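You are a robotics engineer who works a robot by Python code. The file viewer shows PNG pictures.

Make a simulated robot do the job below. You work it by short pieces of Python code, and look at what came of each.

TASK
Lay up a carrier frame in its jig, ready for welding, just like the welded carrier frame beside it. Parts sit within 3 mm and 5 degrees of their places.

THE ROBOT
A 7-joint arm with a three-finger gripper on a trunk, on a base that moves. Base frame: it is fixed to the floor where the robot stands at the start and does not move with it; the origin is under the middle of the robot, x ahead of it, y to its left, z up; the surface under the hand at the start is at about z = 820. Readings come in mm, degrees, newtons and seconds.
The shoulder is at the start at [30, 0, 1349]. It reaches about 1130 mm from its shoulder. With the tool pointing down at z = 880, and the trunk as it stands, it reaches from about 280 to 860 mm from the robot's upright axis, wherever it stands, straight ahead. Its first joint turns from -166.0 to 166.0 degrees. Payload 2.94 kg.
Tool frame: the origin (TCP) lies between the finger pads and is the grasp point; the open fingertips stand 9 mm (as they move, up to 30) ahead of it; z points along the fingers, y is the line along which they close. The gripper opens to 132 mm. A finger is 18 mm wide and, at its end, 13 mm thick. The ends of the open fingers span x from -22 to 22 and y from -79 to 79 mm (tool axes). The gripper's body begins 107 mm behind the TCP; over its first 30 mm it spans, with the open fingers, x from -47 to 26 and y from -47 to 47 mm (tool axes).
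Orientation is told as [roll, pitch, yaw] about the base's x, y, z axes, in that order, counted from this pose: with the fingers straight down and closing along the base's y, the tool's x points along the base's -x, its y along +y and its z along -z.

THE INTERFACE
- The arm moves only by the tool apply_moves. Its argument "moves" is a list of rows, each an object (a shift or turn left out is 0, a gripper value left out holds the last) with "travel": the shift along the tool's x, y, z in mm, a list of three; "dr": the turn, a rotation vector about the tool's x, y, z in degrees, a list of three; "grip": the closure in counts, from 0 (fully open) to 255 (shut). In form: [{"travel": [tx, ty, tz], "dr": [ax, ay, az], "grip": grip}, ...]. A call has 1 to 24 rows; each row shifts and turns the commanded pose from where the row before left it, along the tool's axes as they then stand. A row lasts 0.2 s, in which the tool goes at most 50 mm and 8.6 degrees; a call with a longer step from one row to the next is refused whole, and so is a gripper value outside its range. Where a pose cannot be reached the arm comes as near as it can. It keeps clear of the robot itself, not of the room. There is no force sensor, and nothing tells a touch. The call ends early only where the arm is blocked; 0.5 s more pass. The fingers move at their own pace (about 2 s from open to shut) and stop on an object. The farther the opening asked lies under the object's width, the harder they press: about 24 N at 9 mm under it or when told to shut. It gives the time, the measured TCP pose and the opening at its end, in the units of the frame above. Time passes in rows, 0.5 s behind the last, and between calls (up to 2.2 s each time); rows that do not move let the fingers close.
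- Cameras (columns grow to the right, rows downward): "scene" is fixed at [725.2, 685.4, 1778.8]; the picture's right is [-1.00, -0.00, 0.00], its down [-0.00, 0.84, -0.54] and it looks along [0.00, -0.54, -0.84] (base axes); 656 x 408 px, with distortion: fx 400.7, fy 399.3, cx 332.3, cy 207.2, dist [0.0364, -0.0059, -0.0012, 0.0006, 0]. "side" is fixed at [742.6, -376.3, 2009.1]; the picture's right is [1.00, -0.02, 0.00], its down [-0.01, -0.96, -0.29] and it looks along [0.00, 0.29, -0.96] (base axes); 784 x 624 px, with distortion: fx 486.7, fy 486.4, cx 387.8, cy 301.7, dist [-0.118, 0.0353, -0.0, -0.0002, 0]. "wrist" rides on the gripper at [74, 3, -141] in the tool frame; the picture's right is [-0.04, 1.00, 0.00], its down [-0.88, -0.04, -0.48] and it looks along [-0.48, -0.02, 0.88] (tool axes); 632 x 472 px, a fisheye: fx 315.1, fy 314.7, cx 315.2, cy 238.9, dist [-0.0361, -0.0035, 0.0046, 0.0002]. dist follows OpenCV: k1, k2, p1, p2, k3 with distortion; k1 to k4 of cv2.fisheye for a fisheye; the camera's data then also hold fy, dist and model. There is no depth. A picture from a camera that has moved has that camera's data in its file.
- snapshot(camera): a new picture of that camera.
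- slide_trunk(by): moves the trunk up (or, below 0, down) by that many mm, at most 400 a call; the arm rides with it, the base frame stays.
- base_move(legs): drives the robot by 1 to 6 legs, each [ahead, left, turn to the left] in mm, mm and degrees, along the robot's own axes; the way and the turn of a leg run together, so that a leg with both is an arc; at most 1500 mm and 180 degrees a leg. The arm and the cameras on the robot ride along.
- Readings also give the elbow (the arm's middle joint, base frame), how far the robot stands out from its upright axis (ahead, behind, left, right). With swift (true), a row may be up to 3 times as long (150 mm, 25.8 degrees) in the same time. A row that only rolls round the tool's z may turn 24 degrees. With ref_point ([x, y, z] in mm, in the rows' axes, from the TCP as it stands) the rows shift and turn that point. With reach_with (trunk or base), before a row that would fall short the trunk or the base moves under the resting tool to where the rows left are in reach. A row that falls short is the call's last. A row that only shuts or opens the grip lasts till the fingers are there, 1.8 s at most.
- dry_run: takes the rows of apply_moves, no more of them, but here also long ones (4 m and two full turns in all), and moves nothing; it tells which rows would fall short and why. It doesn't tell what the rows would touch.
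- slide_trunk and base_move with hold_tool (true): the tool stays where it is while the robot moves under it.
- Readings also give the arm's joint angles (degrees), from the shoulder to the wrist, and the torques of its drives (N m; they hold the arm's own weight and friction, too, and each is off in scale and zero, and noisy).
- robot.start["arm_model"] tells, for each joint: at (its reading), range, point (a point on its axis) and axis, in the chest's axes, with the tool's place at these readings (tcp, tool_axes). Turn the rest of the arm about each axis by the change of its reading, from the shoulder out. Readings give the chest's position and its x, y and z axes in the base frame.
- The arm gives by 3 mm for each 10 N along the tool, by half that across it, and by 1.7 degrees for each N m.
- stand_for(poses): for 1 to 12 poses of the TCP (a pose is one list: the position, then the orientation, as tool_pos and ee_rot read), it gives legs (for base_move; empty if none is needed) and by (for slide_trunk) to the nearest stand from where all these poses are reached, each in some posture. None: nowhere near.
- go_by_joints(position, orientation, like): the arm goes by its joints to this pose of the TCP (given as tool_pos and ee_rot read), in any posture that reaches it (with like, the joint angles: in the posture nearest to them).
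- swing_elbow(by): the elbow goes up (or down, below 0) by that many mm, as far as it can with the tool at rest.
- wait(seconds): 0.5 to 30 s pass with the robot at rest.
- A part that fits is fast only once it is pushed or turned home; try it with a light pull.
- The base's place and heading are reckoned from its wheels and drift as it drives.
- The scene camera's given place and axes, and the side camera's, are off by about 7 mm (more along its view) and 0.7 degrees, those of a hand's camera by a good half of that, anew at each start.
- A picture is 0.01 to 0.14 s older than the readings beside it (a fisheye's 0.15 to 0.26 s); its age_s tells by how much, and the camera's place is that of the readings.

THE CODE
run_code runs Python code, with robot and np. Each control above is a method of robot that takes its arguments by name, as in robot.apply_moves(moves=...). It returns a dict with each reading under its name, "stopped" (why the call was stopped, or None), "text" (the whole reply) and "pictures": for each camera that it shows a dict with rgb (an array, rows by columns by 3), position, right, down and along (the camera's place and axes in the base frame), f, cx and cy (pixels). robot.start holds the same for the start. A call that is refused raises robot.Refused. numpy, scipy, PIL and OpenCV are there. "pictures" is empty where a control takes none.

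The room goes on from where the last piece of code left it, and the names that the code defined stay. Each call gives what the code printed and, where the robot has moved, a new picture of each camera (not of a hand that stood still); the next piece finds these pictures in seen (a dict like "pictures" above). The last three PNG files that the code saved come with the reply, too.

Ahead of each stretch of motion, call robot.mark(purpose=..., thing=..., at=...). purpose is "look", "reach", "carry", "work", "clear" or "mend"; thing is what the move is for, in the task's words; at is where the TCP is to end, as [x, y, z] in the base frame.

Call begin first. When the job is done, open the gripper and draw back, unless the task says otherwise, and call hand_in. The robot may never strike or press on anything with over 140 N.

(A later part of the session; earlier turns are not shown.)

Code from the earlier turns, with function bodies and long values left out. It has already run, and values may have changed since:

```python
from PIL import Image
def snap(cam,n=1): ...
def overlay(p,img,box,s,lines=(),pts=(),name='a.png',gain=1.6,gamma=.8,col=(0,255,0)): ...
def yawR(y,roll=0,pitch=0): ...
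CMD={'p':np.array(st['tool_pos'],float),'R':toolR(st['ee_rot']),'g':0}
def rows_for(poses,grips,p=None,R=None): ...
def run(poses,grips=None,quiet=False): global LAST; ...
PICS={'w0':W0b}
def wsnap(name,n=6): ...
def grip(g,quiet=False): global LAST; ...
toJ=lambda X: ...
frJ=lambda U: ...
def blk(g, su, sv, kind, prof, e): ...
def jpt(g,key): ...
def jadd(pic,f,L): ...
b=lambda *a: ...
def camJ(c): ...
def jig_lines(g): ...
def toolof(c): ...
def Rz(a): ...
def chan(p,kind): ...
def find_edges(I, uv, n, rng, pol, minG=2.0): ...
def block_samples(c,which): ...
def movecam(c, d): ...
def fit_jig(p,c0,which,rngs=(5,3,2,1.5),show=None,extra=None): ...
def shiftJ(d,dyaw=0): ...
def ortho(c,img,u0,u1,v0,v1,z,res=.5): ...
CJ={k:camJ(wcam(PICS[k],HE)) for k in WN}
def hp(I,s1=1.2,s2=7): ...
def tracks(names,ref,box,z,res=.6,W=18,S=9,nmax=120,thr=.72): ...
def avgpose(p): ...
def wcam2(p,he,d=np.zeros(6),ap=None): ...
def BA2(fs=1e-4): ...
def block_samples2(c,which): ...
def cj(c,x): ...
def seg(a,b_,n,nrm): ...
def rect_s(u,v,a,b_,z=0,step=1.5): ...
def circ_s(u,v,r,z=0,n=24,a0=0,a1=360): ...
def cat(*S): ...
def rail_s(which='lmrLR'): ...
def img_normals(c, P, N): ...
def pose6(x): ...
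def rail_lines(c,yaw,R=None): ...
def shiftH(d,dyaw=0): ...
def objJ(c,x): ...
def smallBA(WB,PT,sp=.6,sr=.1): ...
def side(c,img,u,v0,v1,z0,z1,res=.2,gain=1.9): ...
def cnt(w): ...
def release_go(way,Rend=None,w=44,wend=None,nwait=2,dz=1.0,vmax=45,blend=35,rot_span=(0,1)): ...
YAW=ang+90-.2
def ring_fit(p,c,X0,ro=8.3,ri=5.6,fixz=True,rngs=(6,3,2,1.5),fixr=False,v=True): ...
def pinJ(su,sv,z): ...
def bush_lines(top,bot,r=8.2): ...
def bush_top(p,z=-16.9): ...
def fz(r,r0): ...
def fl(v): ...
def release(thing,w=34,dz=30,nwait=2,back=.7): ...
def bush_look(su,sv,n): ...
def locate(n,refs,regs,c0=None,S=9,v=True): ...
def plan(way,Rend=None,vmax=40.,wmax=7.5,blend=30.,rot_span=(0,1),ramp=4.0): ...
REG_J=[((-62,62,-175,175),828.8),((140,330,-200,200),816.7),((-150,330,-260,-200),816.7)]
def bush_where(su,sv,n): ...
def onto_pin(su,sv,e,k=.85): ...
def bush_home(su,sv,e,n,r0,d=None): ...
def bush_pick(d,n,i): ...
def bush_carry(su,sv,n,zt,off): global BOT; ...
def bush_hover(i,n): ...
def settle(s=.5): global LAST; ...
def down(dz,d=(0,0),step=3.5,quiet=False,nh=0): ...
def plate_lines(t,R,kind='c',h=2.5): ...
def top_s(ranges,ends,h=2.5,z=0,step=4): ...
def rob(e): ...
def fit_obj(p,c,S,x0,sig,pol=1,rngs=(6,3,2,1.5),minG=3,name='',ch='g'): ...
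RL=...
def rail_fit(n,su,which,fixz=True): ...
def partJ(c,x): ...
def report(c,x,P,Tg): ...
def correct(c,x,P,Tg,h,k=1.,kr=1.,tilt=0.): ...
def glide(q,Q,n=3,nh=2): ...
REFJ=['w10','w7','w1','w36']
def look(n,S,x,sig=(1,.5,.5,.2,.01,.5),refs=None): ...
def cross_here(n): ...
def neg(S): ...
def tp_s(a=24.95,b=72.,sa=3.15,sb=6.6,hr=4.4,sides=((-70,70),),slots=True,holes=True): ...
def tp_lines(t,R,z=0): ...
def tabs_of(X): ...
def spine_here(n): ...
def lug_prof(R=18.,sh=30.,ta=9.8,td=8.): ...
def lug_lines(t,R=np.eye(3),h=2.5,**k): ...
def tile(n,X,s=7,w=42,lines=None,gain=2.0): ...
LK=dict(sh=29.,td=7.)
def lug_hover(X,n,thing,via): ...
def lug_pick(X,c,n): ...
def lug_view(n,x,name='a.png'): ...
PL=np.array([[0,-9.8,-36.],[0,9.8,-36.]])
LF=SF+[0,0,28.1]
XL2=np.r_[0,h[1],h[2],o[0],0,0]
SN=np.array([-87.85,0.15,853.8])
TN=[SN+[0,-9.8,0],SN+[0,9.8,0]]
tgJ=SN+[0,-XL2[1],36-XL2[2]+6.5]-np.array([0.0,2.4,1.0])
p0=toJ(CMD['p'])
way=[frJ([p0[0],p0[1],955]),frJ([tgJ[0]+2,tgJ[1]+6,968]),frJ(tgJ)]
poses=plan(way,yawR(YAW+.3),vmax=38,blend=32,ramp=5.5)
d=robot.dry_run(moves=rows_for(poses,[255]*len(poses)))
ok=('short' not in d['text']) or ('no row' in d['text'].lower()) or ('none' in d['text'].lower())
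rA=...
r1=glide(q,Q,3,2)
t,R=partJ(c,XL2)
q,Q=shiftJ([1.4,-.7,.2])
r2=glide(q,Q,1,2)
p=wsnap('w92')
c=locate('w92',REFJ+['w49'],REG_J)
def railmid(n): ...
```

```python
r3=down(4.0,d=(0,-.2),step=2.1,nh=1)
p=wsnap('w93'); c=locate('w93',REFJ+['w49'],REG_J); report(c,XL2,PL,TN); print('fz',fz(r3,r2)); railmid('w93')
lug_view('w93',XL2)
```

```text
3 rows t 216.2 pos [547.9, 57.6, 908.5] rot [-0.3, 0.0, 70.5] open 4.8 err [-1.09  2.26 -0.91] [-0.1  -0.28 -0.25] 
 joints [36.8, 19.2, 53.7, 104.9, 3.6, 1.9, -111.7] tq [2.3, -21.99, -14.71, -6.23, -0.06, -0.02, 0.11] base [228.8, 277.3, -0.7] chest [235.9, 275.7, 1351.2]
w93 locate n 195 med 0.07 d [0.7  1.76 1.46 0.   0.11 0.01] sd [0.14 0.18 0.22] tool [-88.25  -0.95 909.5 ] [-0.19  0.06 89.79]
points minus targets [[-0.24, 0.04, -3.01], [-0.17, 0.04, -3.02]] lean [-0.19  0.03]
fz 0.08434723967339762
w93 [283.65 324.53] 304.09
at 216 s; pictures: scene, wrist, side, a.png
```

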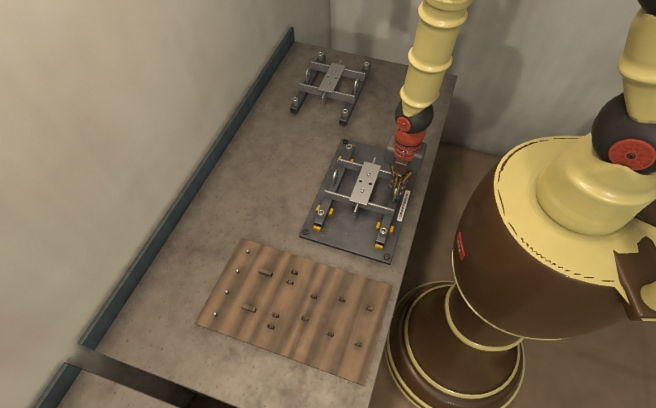

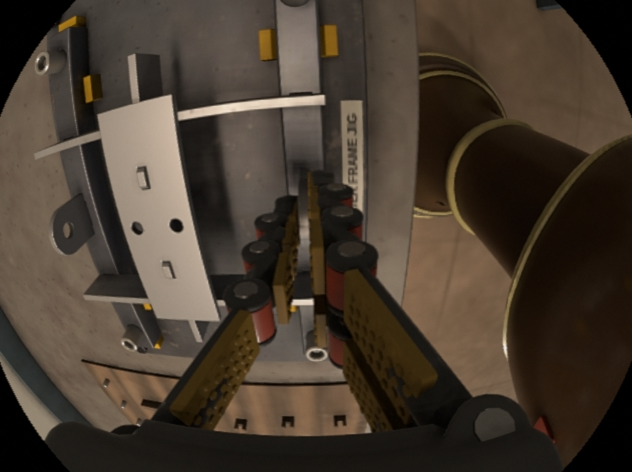

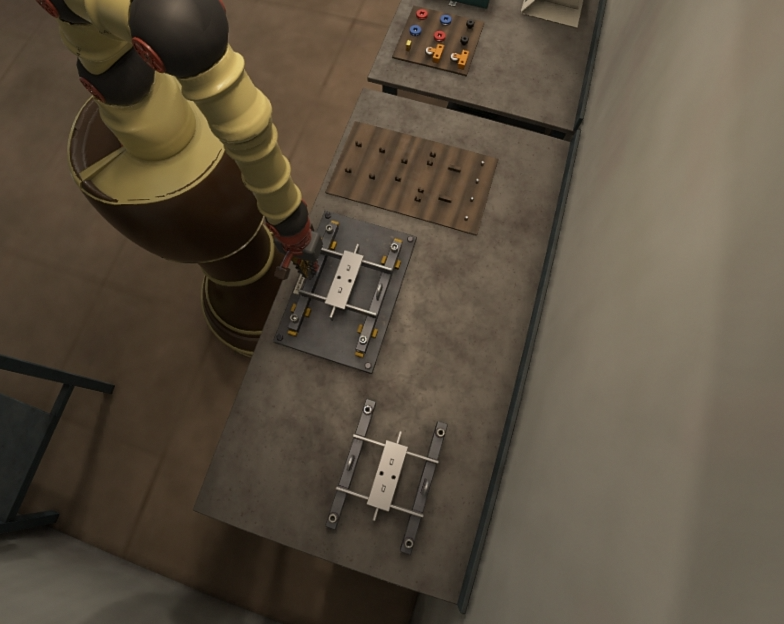

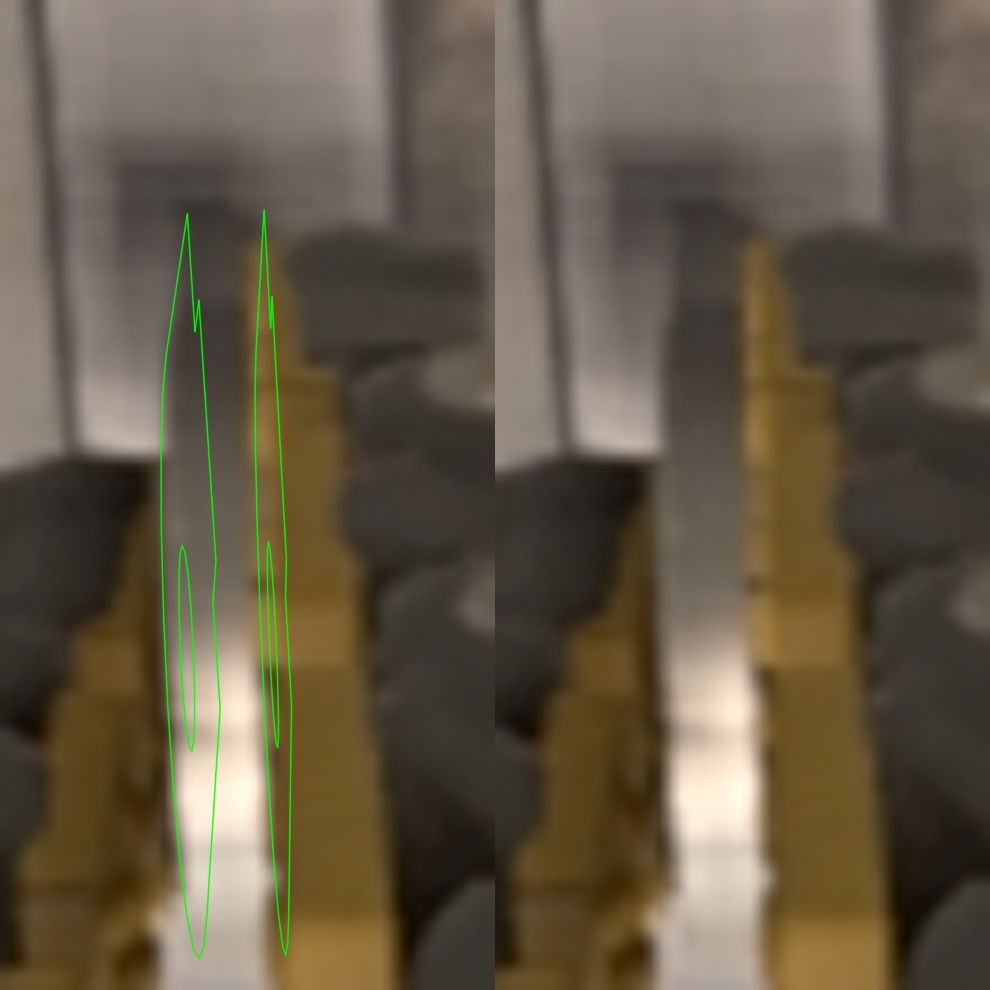

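```python
r4=down(6.0,d=(.2,0),step=3.1,nh=1)
p=wsnap('w94'); c=locate('w94',REFJ+['w49'],REG_J); report(c,XL2,PL,TN); print('fz',fz(r4,r2)); railmid('w94')
lug_view('w94',XL2)
```

```text
3 rows t 216.9 pos [548.4, 58.2, 904.8] rot [-0.3, 0.0, 70.4] open 4.8 err [-0.78  2.92  1.39] [-0.1  -0.28 -0.35] 
 joints [36.7, 19.8, 53.9, 104.3, 3.5, 1.6, -111.4] tq [1.31, -19.45, -13.27, -6.29, 0.04, -0.07, 0.03] base [228.8, 277.3, -0.7] chest [235.5, 276.1, 1351.3]
w94 locate n 182 med 0.06 d [ 1.19  1.4   0.05 -0.02  0.14 -0.01] sd [0.13 0.17 0.22] tool [-87.84  -1.08 904.43] [-0.16  0.09 89.76]
points minus targets [[0.13, -0.11, -8.07], [0.22, -0.11, -8.09]] lean [-0.16  0.06]
fz 7.213098922832398
w94 [283.22 325.17] 304.2
at 217 s; pictures: scene, wrist, side, a.png
```

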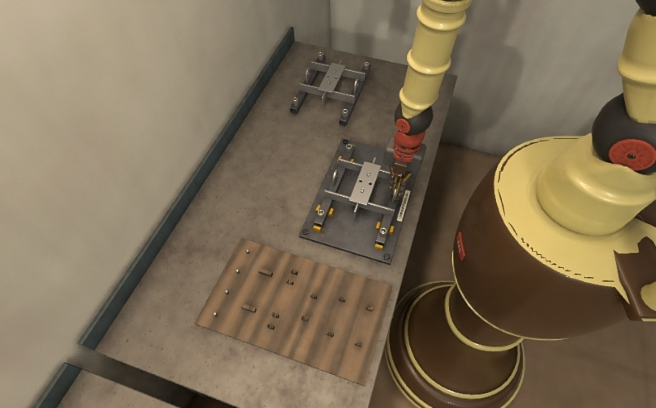

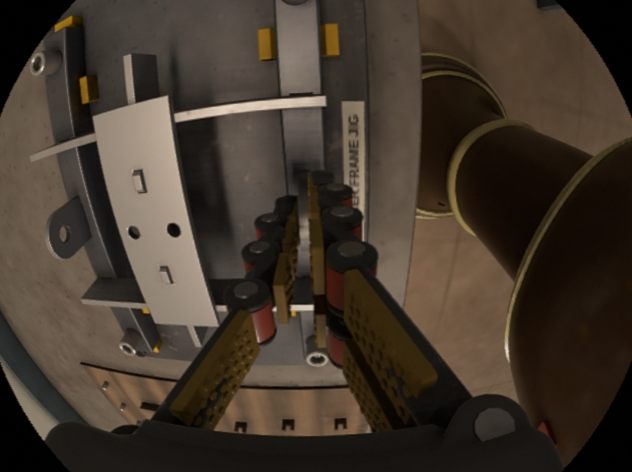

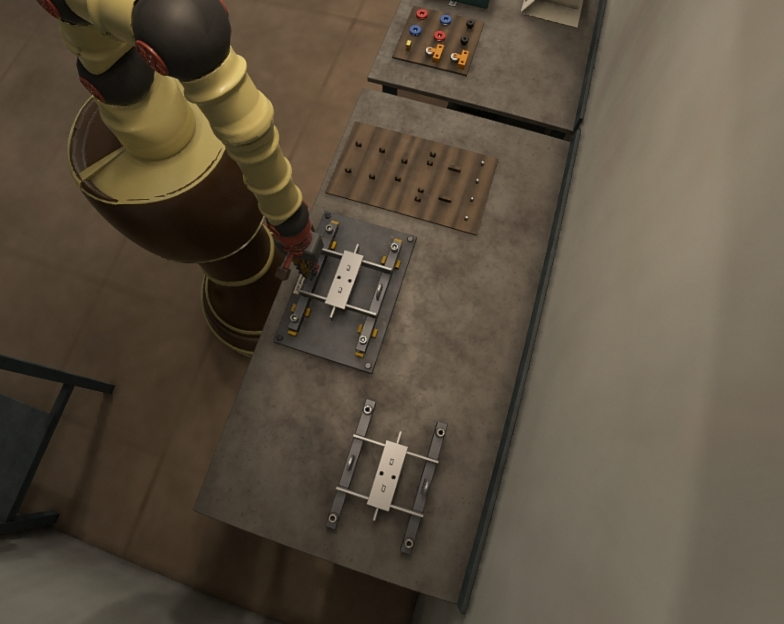

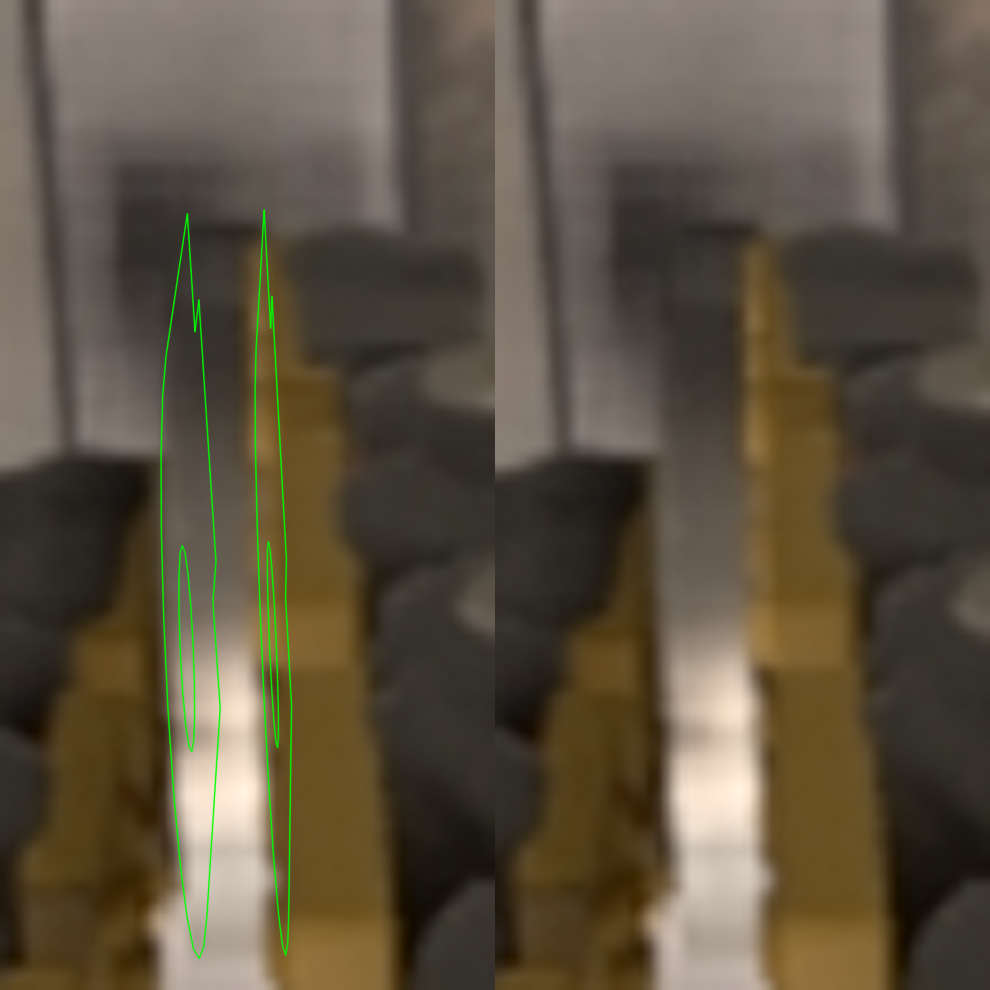

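```python
up=CMD['p']+[0,0,1.0]; pj=toJ(up); end=frJ([-5,20,1030])
robot.mark(purpose='clear',thing='second lifting lug',at=fl(end))
P0=CMD['p'].copy(); CMD['p']=up
P=plan([frJ([pj[0],pj[1],985]),end],vmax=24,blend=30,ramp=5); CMD['p']=P0
poses=[(up,CMD['R'])]*3+P+[P[-1]]*4
gr=[cnt(26) if q[2]<950 else 0 for q,_ in poses]
print([(toJ(q).round(0).tolist(),g) for (q,_),g in zip(poses,gr)])
r=run(poses,gr)
p=wsnap('w95',8); c=locate('w95',REFJ+['w49'],REG_J)
LN=SN+[0,0,28.1]
Image.fromarray(np.vstack([np.hstack([tile('w95',X,8,36,lug_lines(X,sh=28.1,td=7),1.6),tile('w95',X,8,36,[],1.6)]) for X in (LF,LN)])).save('a.png')
Image.fromarray(np.clip(p['avg']*1.3,0,255).astype(np.uint8)).resize((1264,944),Image.LANCZOS).save('b.png')
s=snap('side',6); s2=snap('scene',6)
Image.fromarray(np.clip(s2['avg'][40:280,275:435]*1.3,0,255).astype(np.uint8)).resize((800,1200),Image.BICUBIC).save('c.png')
```

```text
[([-87.0, -4.0, 904.0], 205), ([-87.0, -4.0, 904.0], 205), ([-87.0, -4.0, 904.0], 205), ([-87.0, -4.0, 912.0], 205), ([-87.0, -4.0, 928.0], 205), ([-87.0, -4.0, 952.0], 0), ([-84.0, -3.0, 974.0], 0), ([-71.0, 1.0, 993.0], 0), ([-52.0, 6.0, 1004.0], 0), ([-33.0, 12.0, 1014.0], 0), ([-20.0, 15.0, 1022.0], 0), ([-11.0, 18.0, 1027.0], 0), ([-7.0, 20.0, 1029.0], 0), ([-5.0, 20.0, 1030.0], 0), ([-5.0, 20.0, 1030.0], 0), ([-5.0, 20.0, 1030.0], 0), ([-5.0, 20.0, 1030.0], 0), ([-5.0, 20.0, 1030.0], 0)]
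18 rows t 220.6 pos [634.0, 52.2, 1027.9] rot [0.0, -0.4, 70.3] open 132.1 err [-0.56  1.12 -2.1 ] [ 0.38 -0.13 -0.45] 
 joints [30.7, 12.0, 43.1, 105.3, 1.2, 19.6, -102.9] tq [1.91, -21.96, -17.13, -10.12, 0.09, 0.19, 0.02] base [228.8, 277.3, -0.7] chest [234.9, 276.2, 1360.4]
w95 locate n 307 med 0.06 d [-0.04  0.99  0.89 -0.18  0.15  0.01] sd [0.09 0.13 0.12] tool [  -6.13   22.02 1029.43] [ 0.11 -0.21 89.65]
at 221 s; pictures: scene, wrist, side, a.png, b.png, c.png
```

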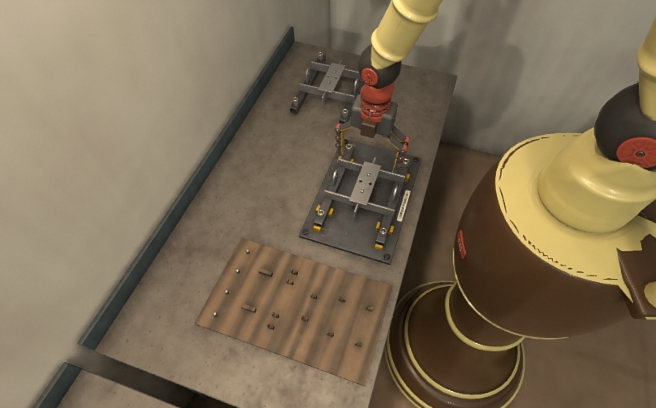

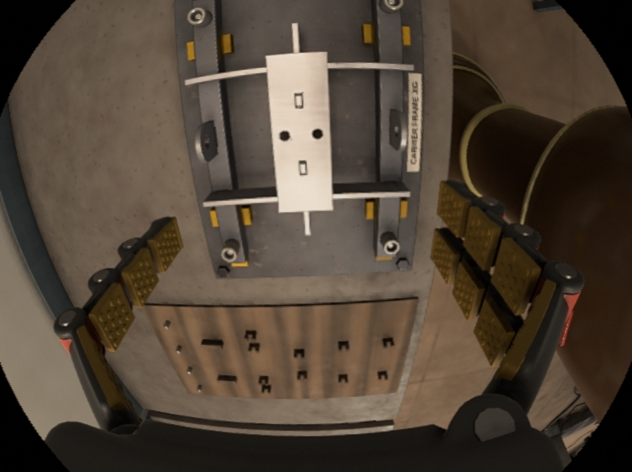

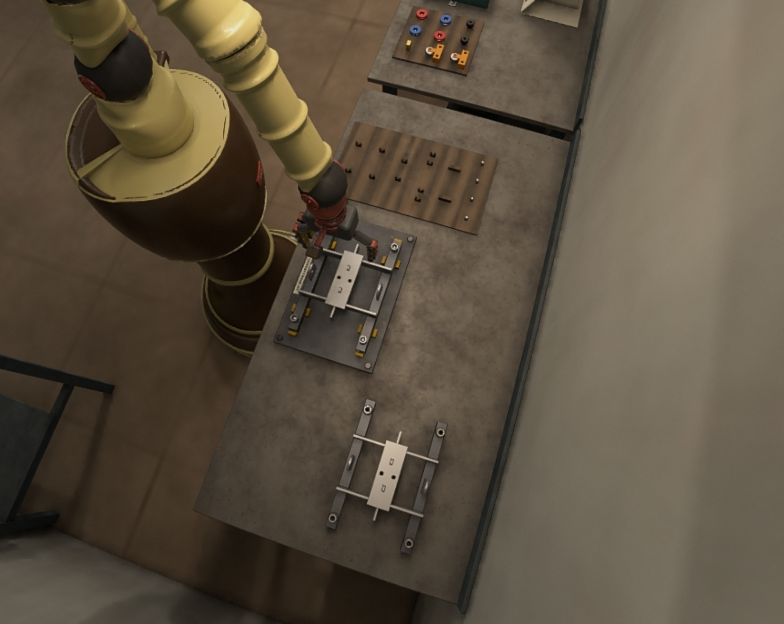

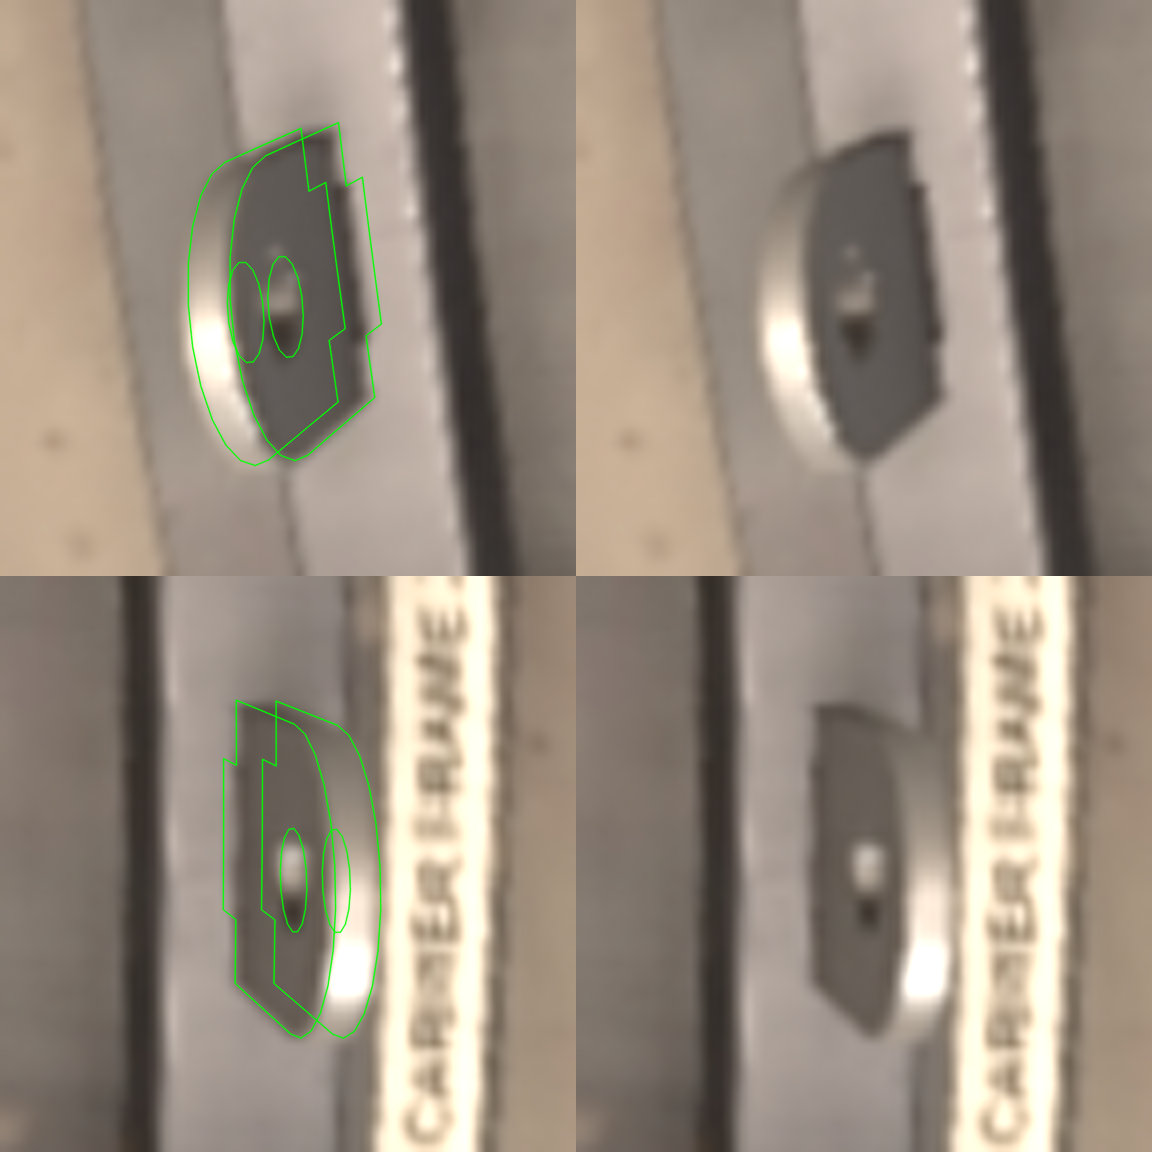

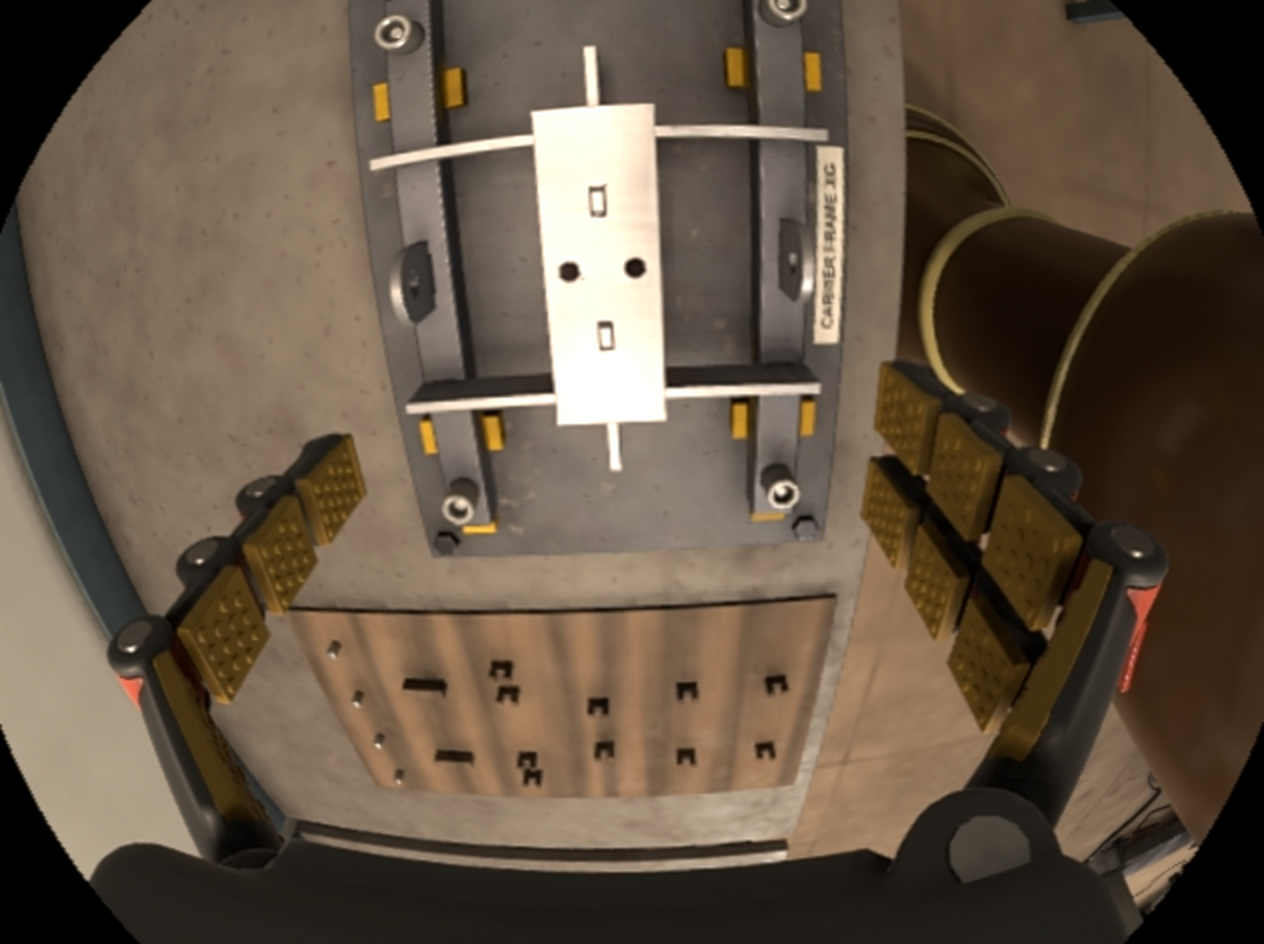

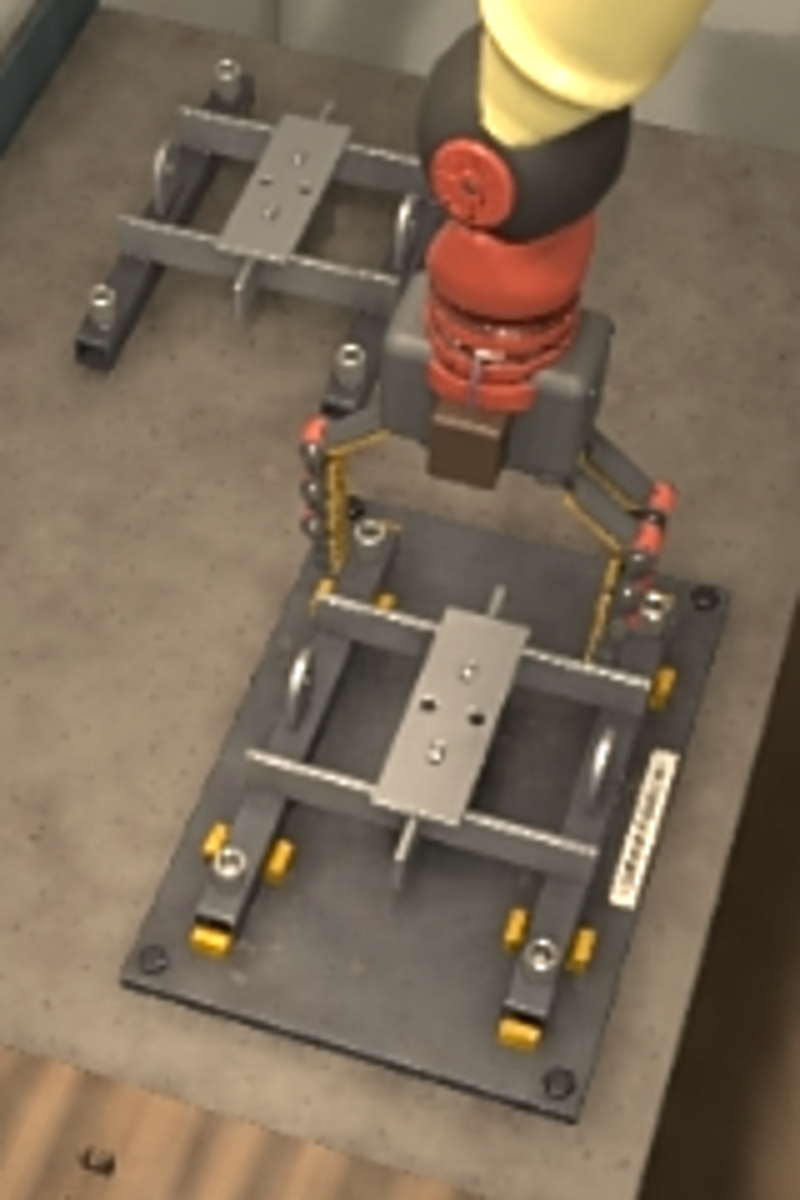

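```python
p=PICS['w95']; c=CJ['w95']
L=list(RL)+lug_lines(LF,sh=28.1,td=0.01)+lug_lines(LN,sh=28.1,td=0.01)
def rect(cu,cv,hu,hv,z): return np.array([[cu-hu,cv-hv,z],[cu+hu,cv-hv,z],[cu+hu,cv+hv,z],[cu-hu,cv+hv,z],[cu-hu,cv-hv,z]],float)
def dense(P,k=12): return np.vstack([np.linspace(a,b,k) for a,b in zip(P[:-1],P[1:])])
a=np.linspace(0,2*np.pi,25)
L2=[dense(rect(0,s_*60,100,2.5,883.7)) for s_ in(1,-1)]+[dense(rect(0,0,2.5,100,883.8))]+[np.c_[su*87.65+9*np.cos(a),sv*125+9*np.sin(a),0*a+873.8] for su in(1,-1) for sv in(1,-1)]
overlay(c,p['avg'],(170,0,430,285),4,L2+lug_lines(LF,sh=28.1,td=0.01)+lug_lines(LN,sh=28.1,td=0.01),name='a.png',gain=1.2)
A=Image.fromarray(np.clip(s['avg'][205:380,270:425]*1.4,0,255).astype(np.uint8)).resize((775,875),Image.BICUBIC)
B=Image.fromarray(np.clip(s['avg'][390:565,310:465]*1.4,0,255).astype(np.uint8)).resize((775,875),Image.BICUBIC)
Image.fromarray(np.hstack([A,B])).save('b.png')
st=robot.start['pictures']
Image.fromarray(np.hstack([st['side']['rgb'],np.clip(s['avg'],0,255).astype(np.uint8)])).save('c.png')
```

```text
at 221 s; pictures: a.png, b.png, c.png
```

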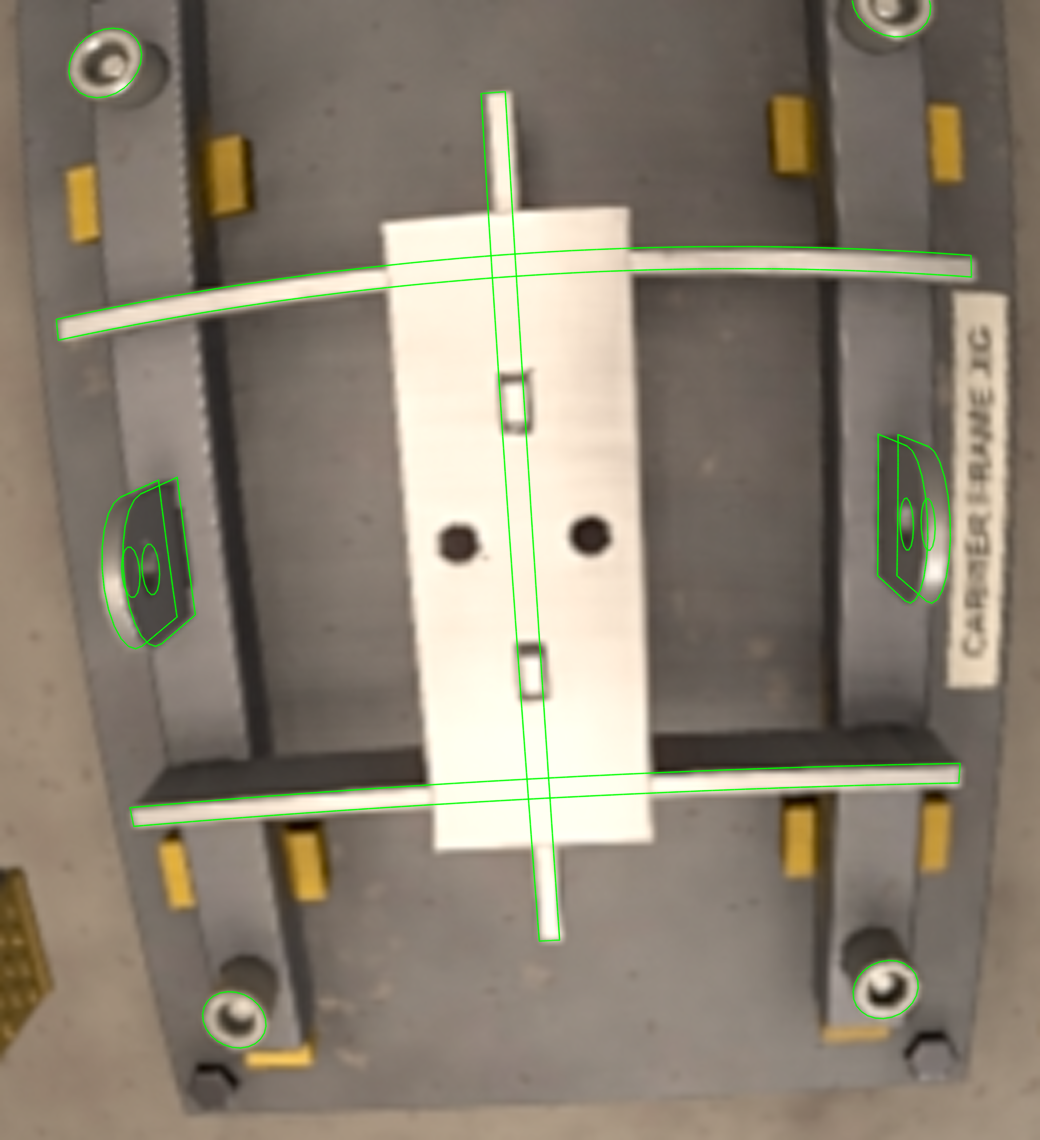

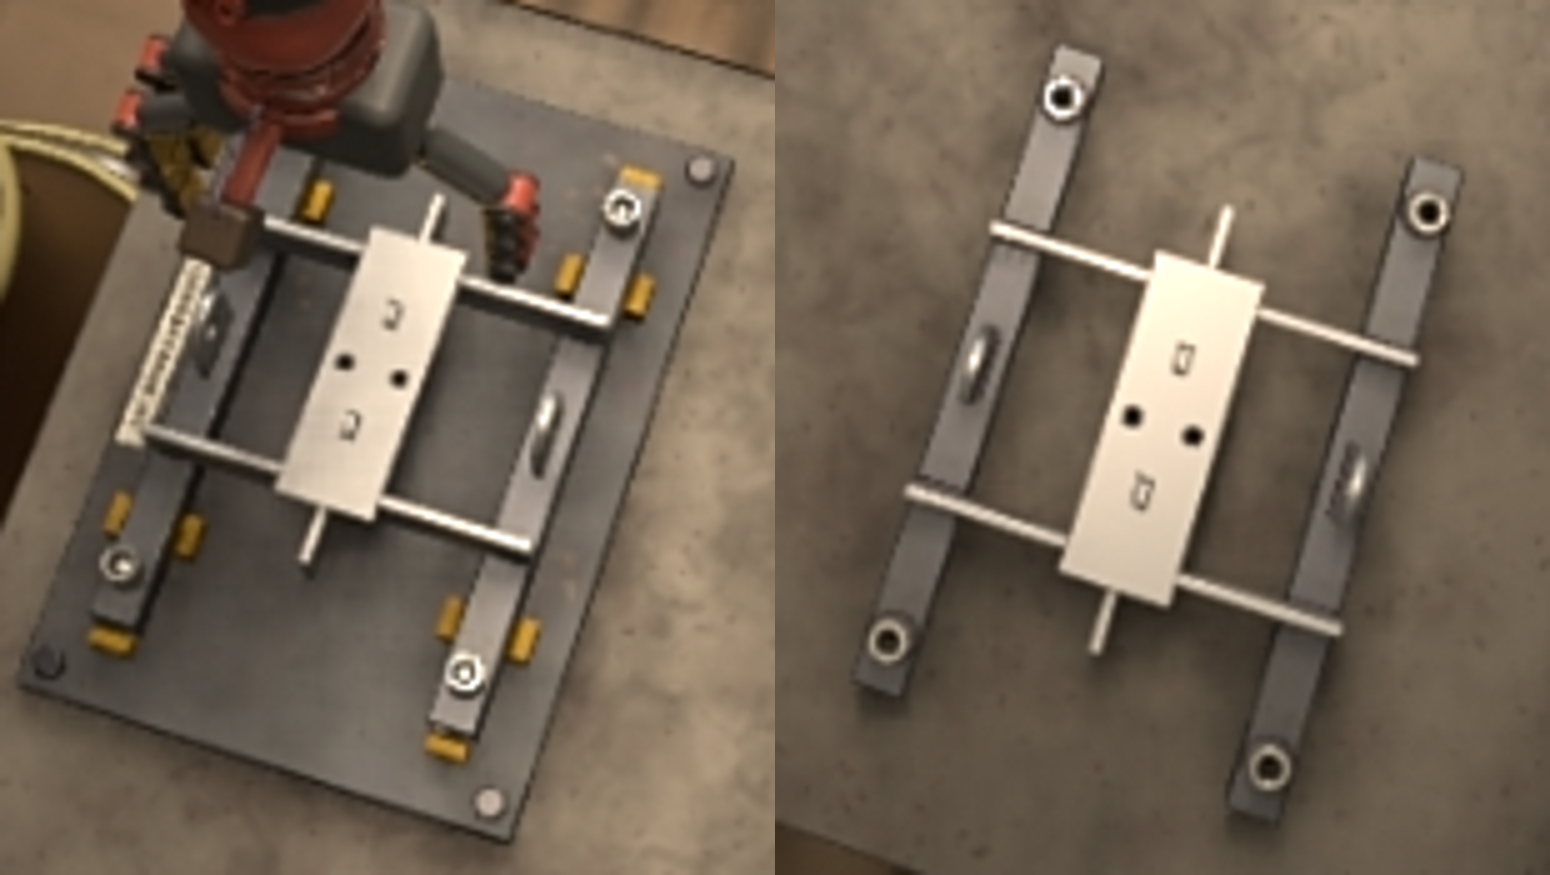

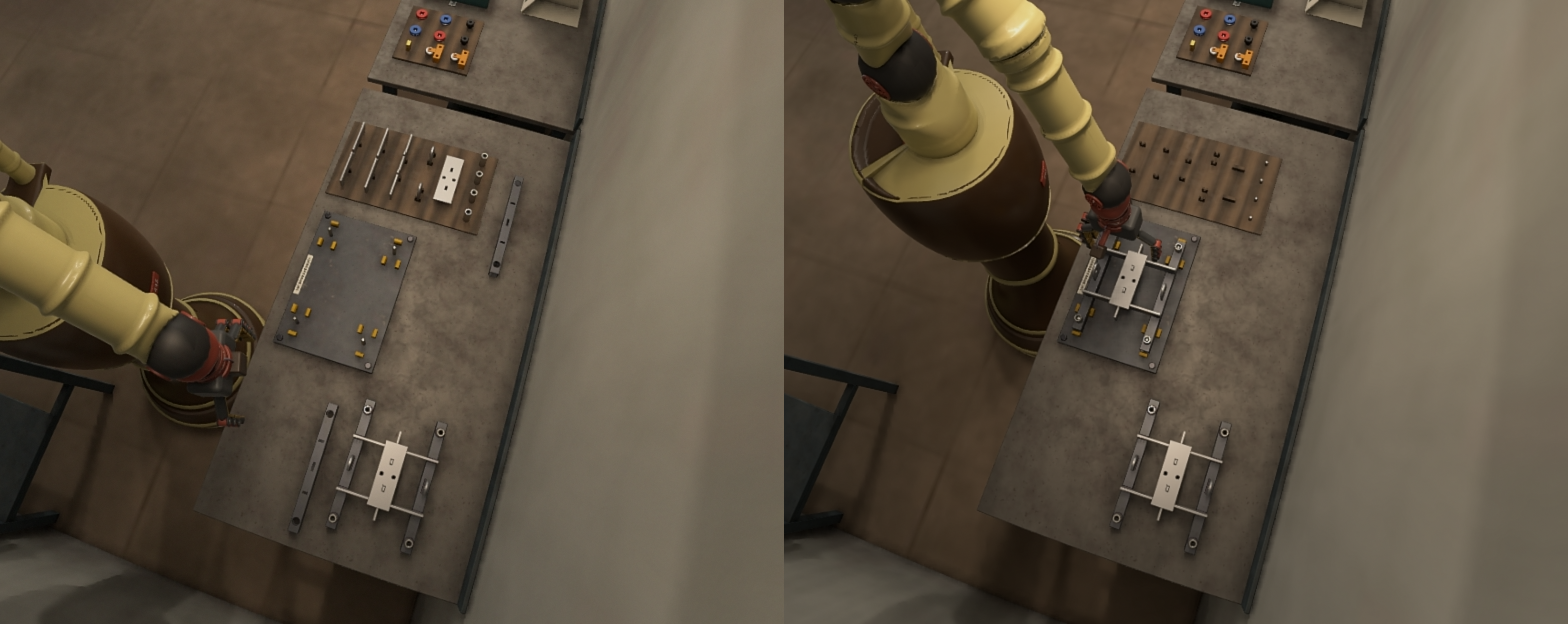

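Request:
hand_in()

```text
Handed in.
```

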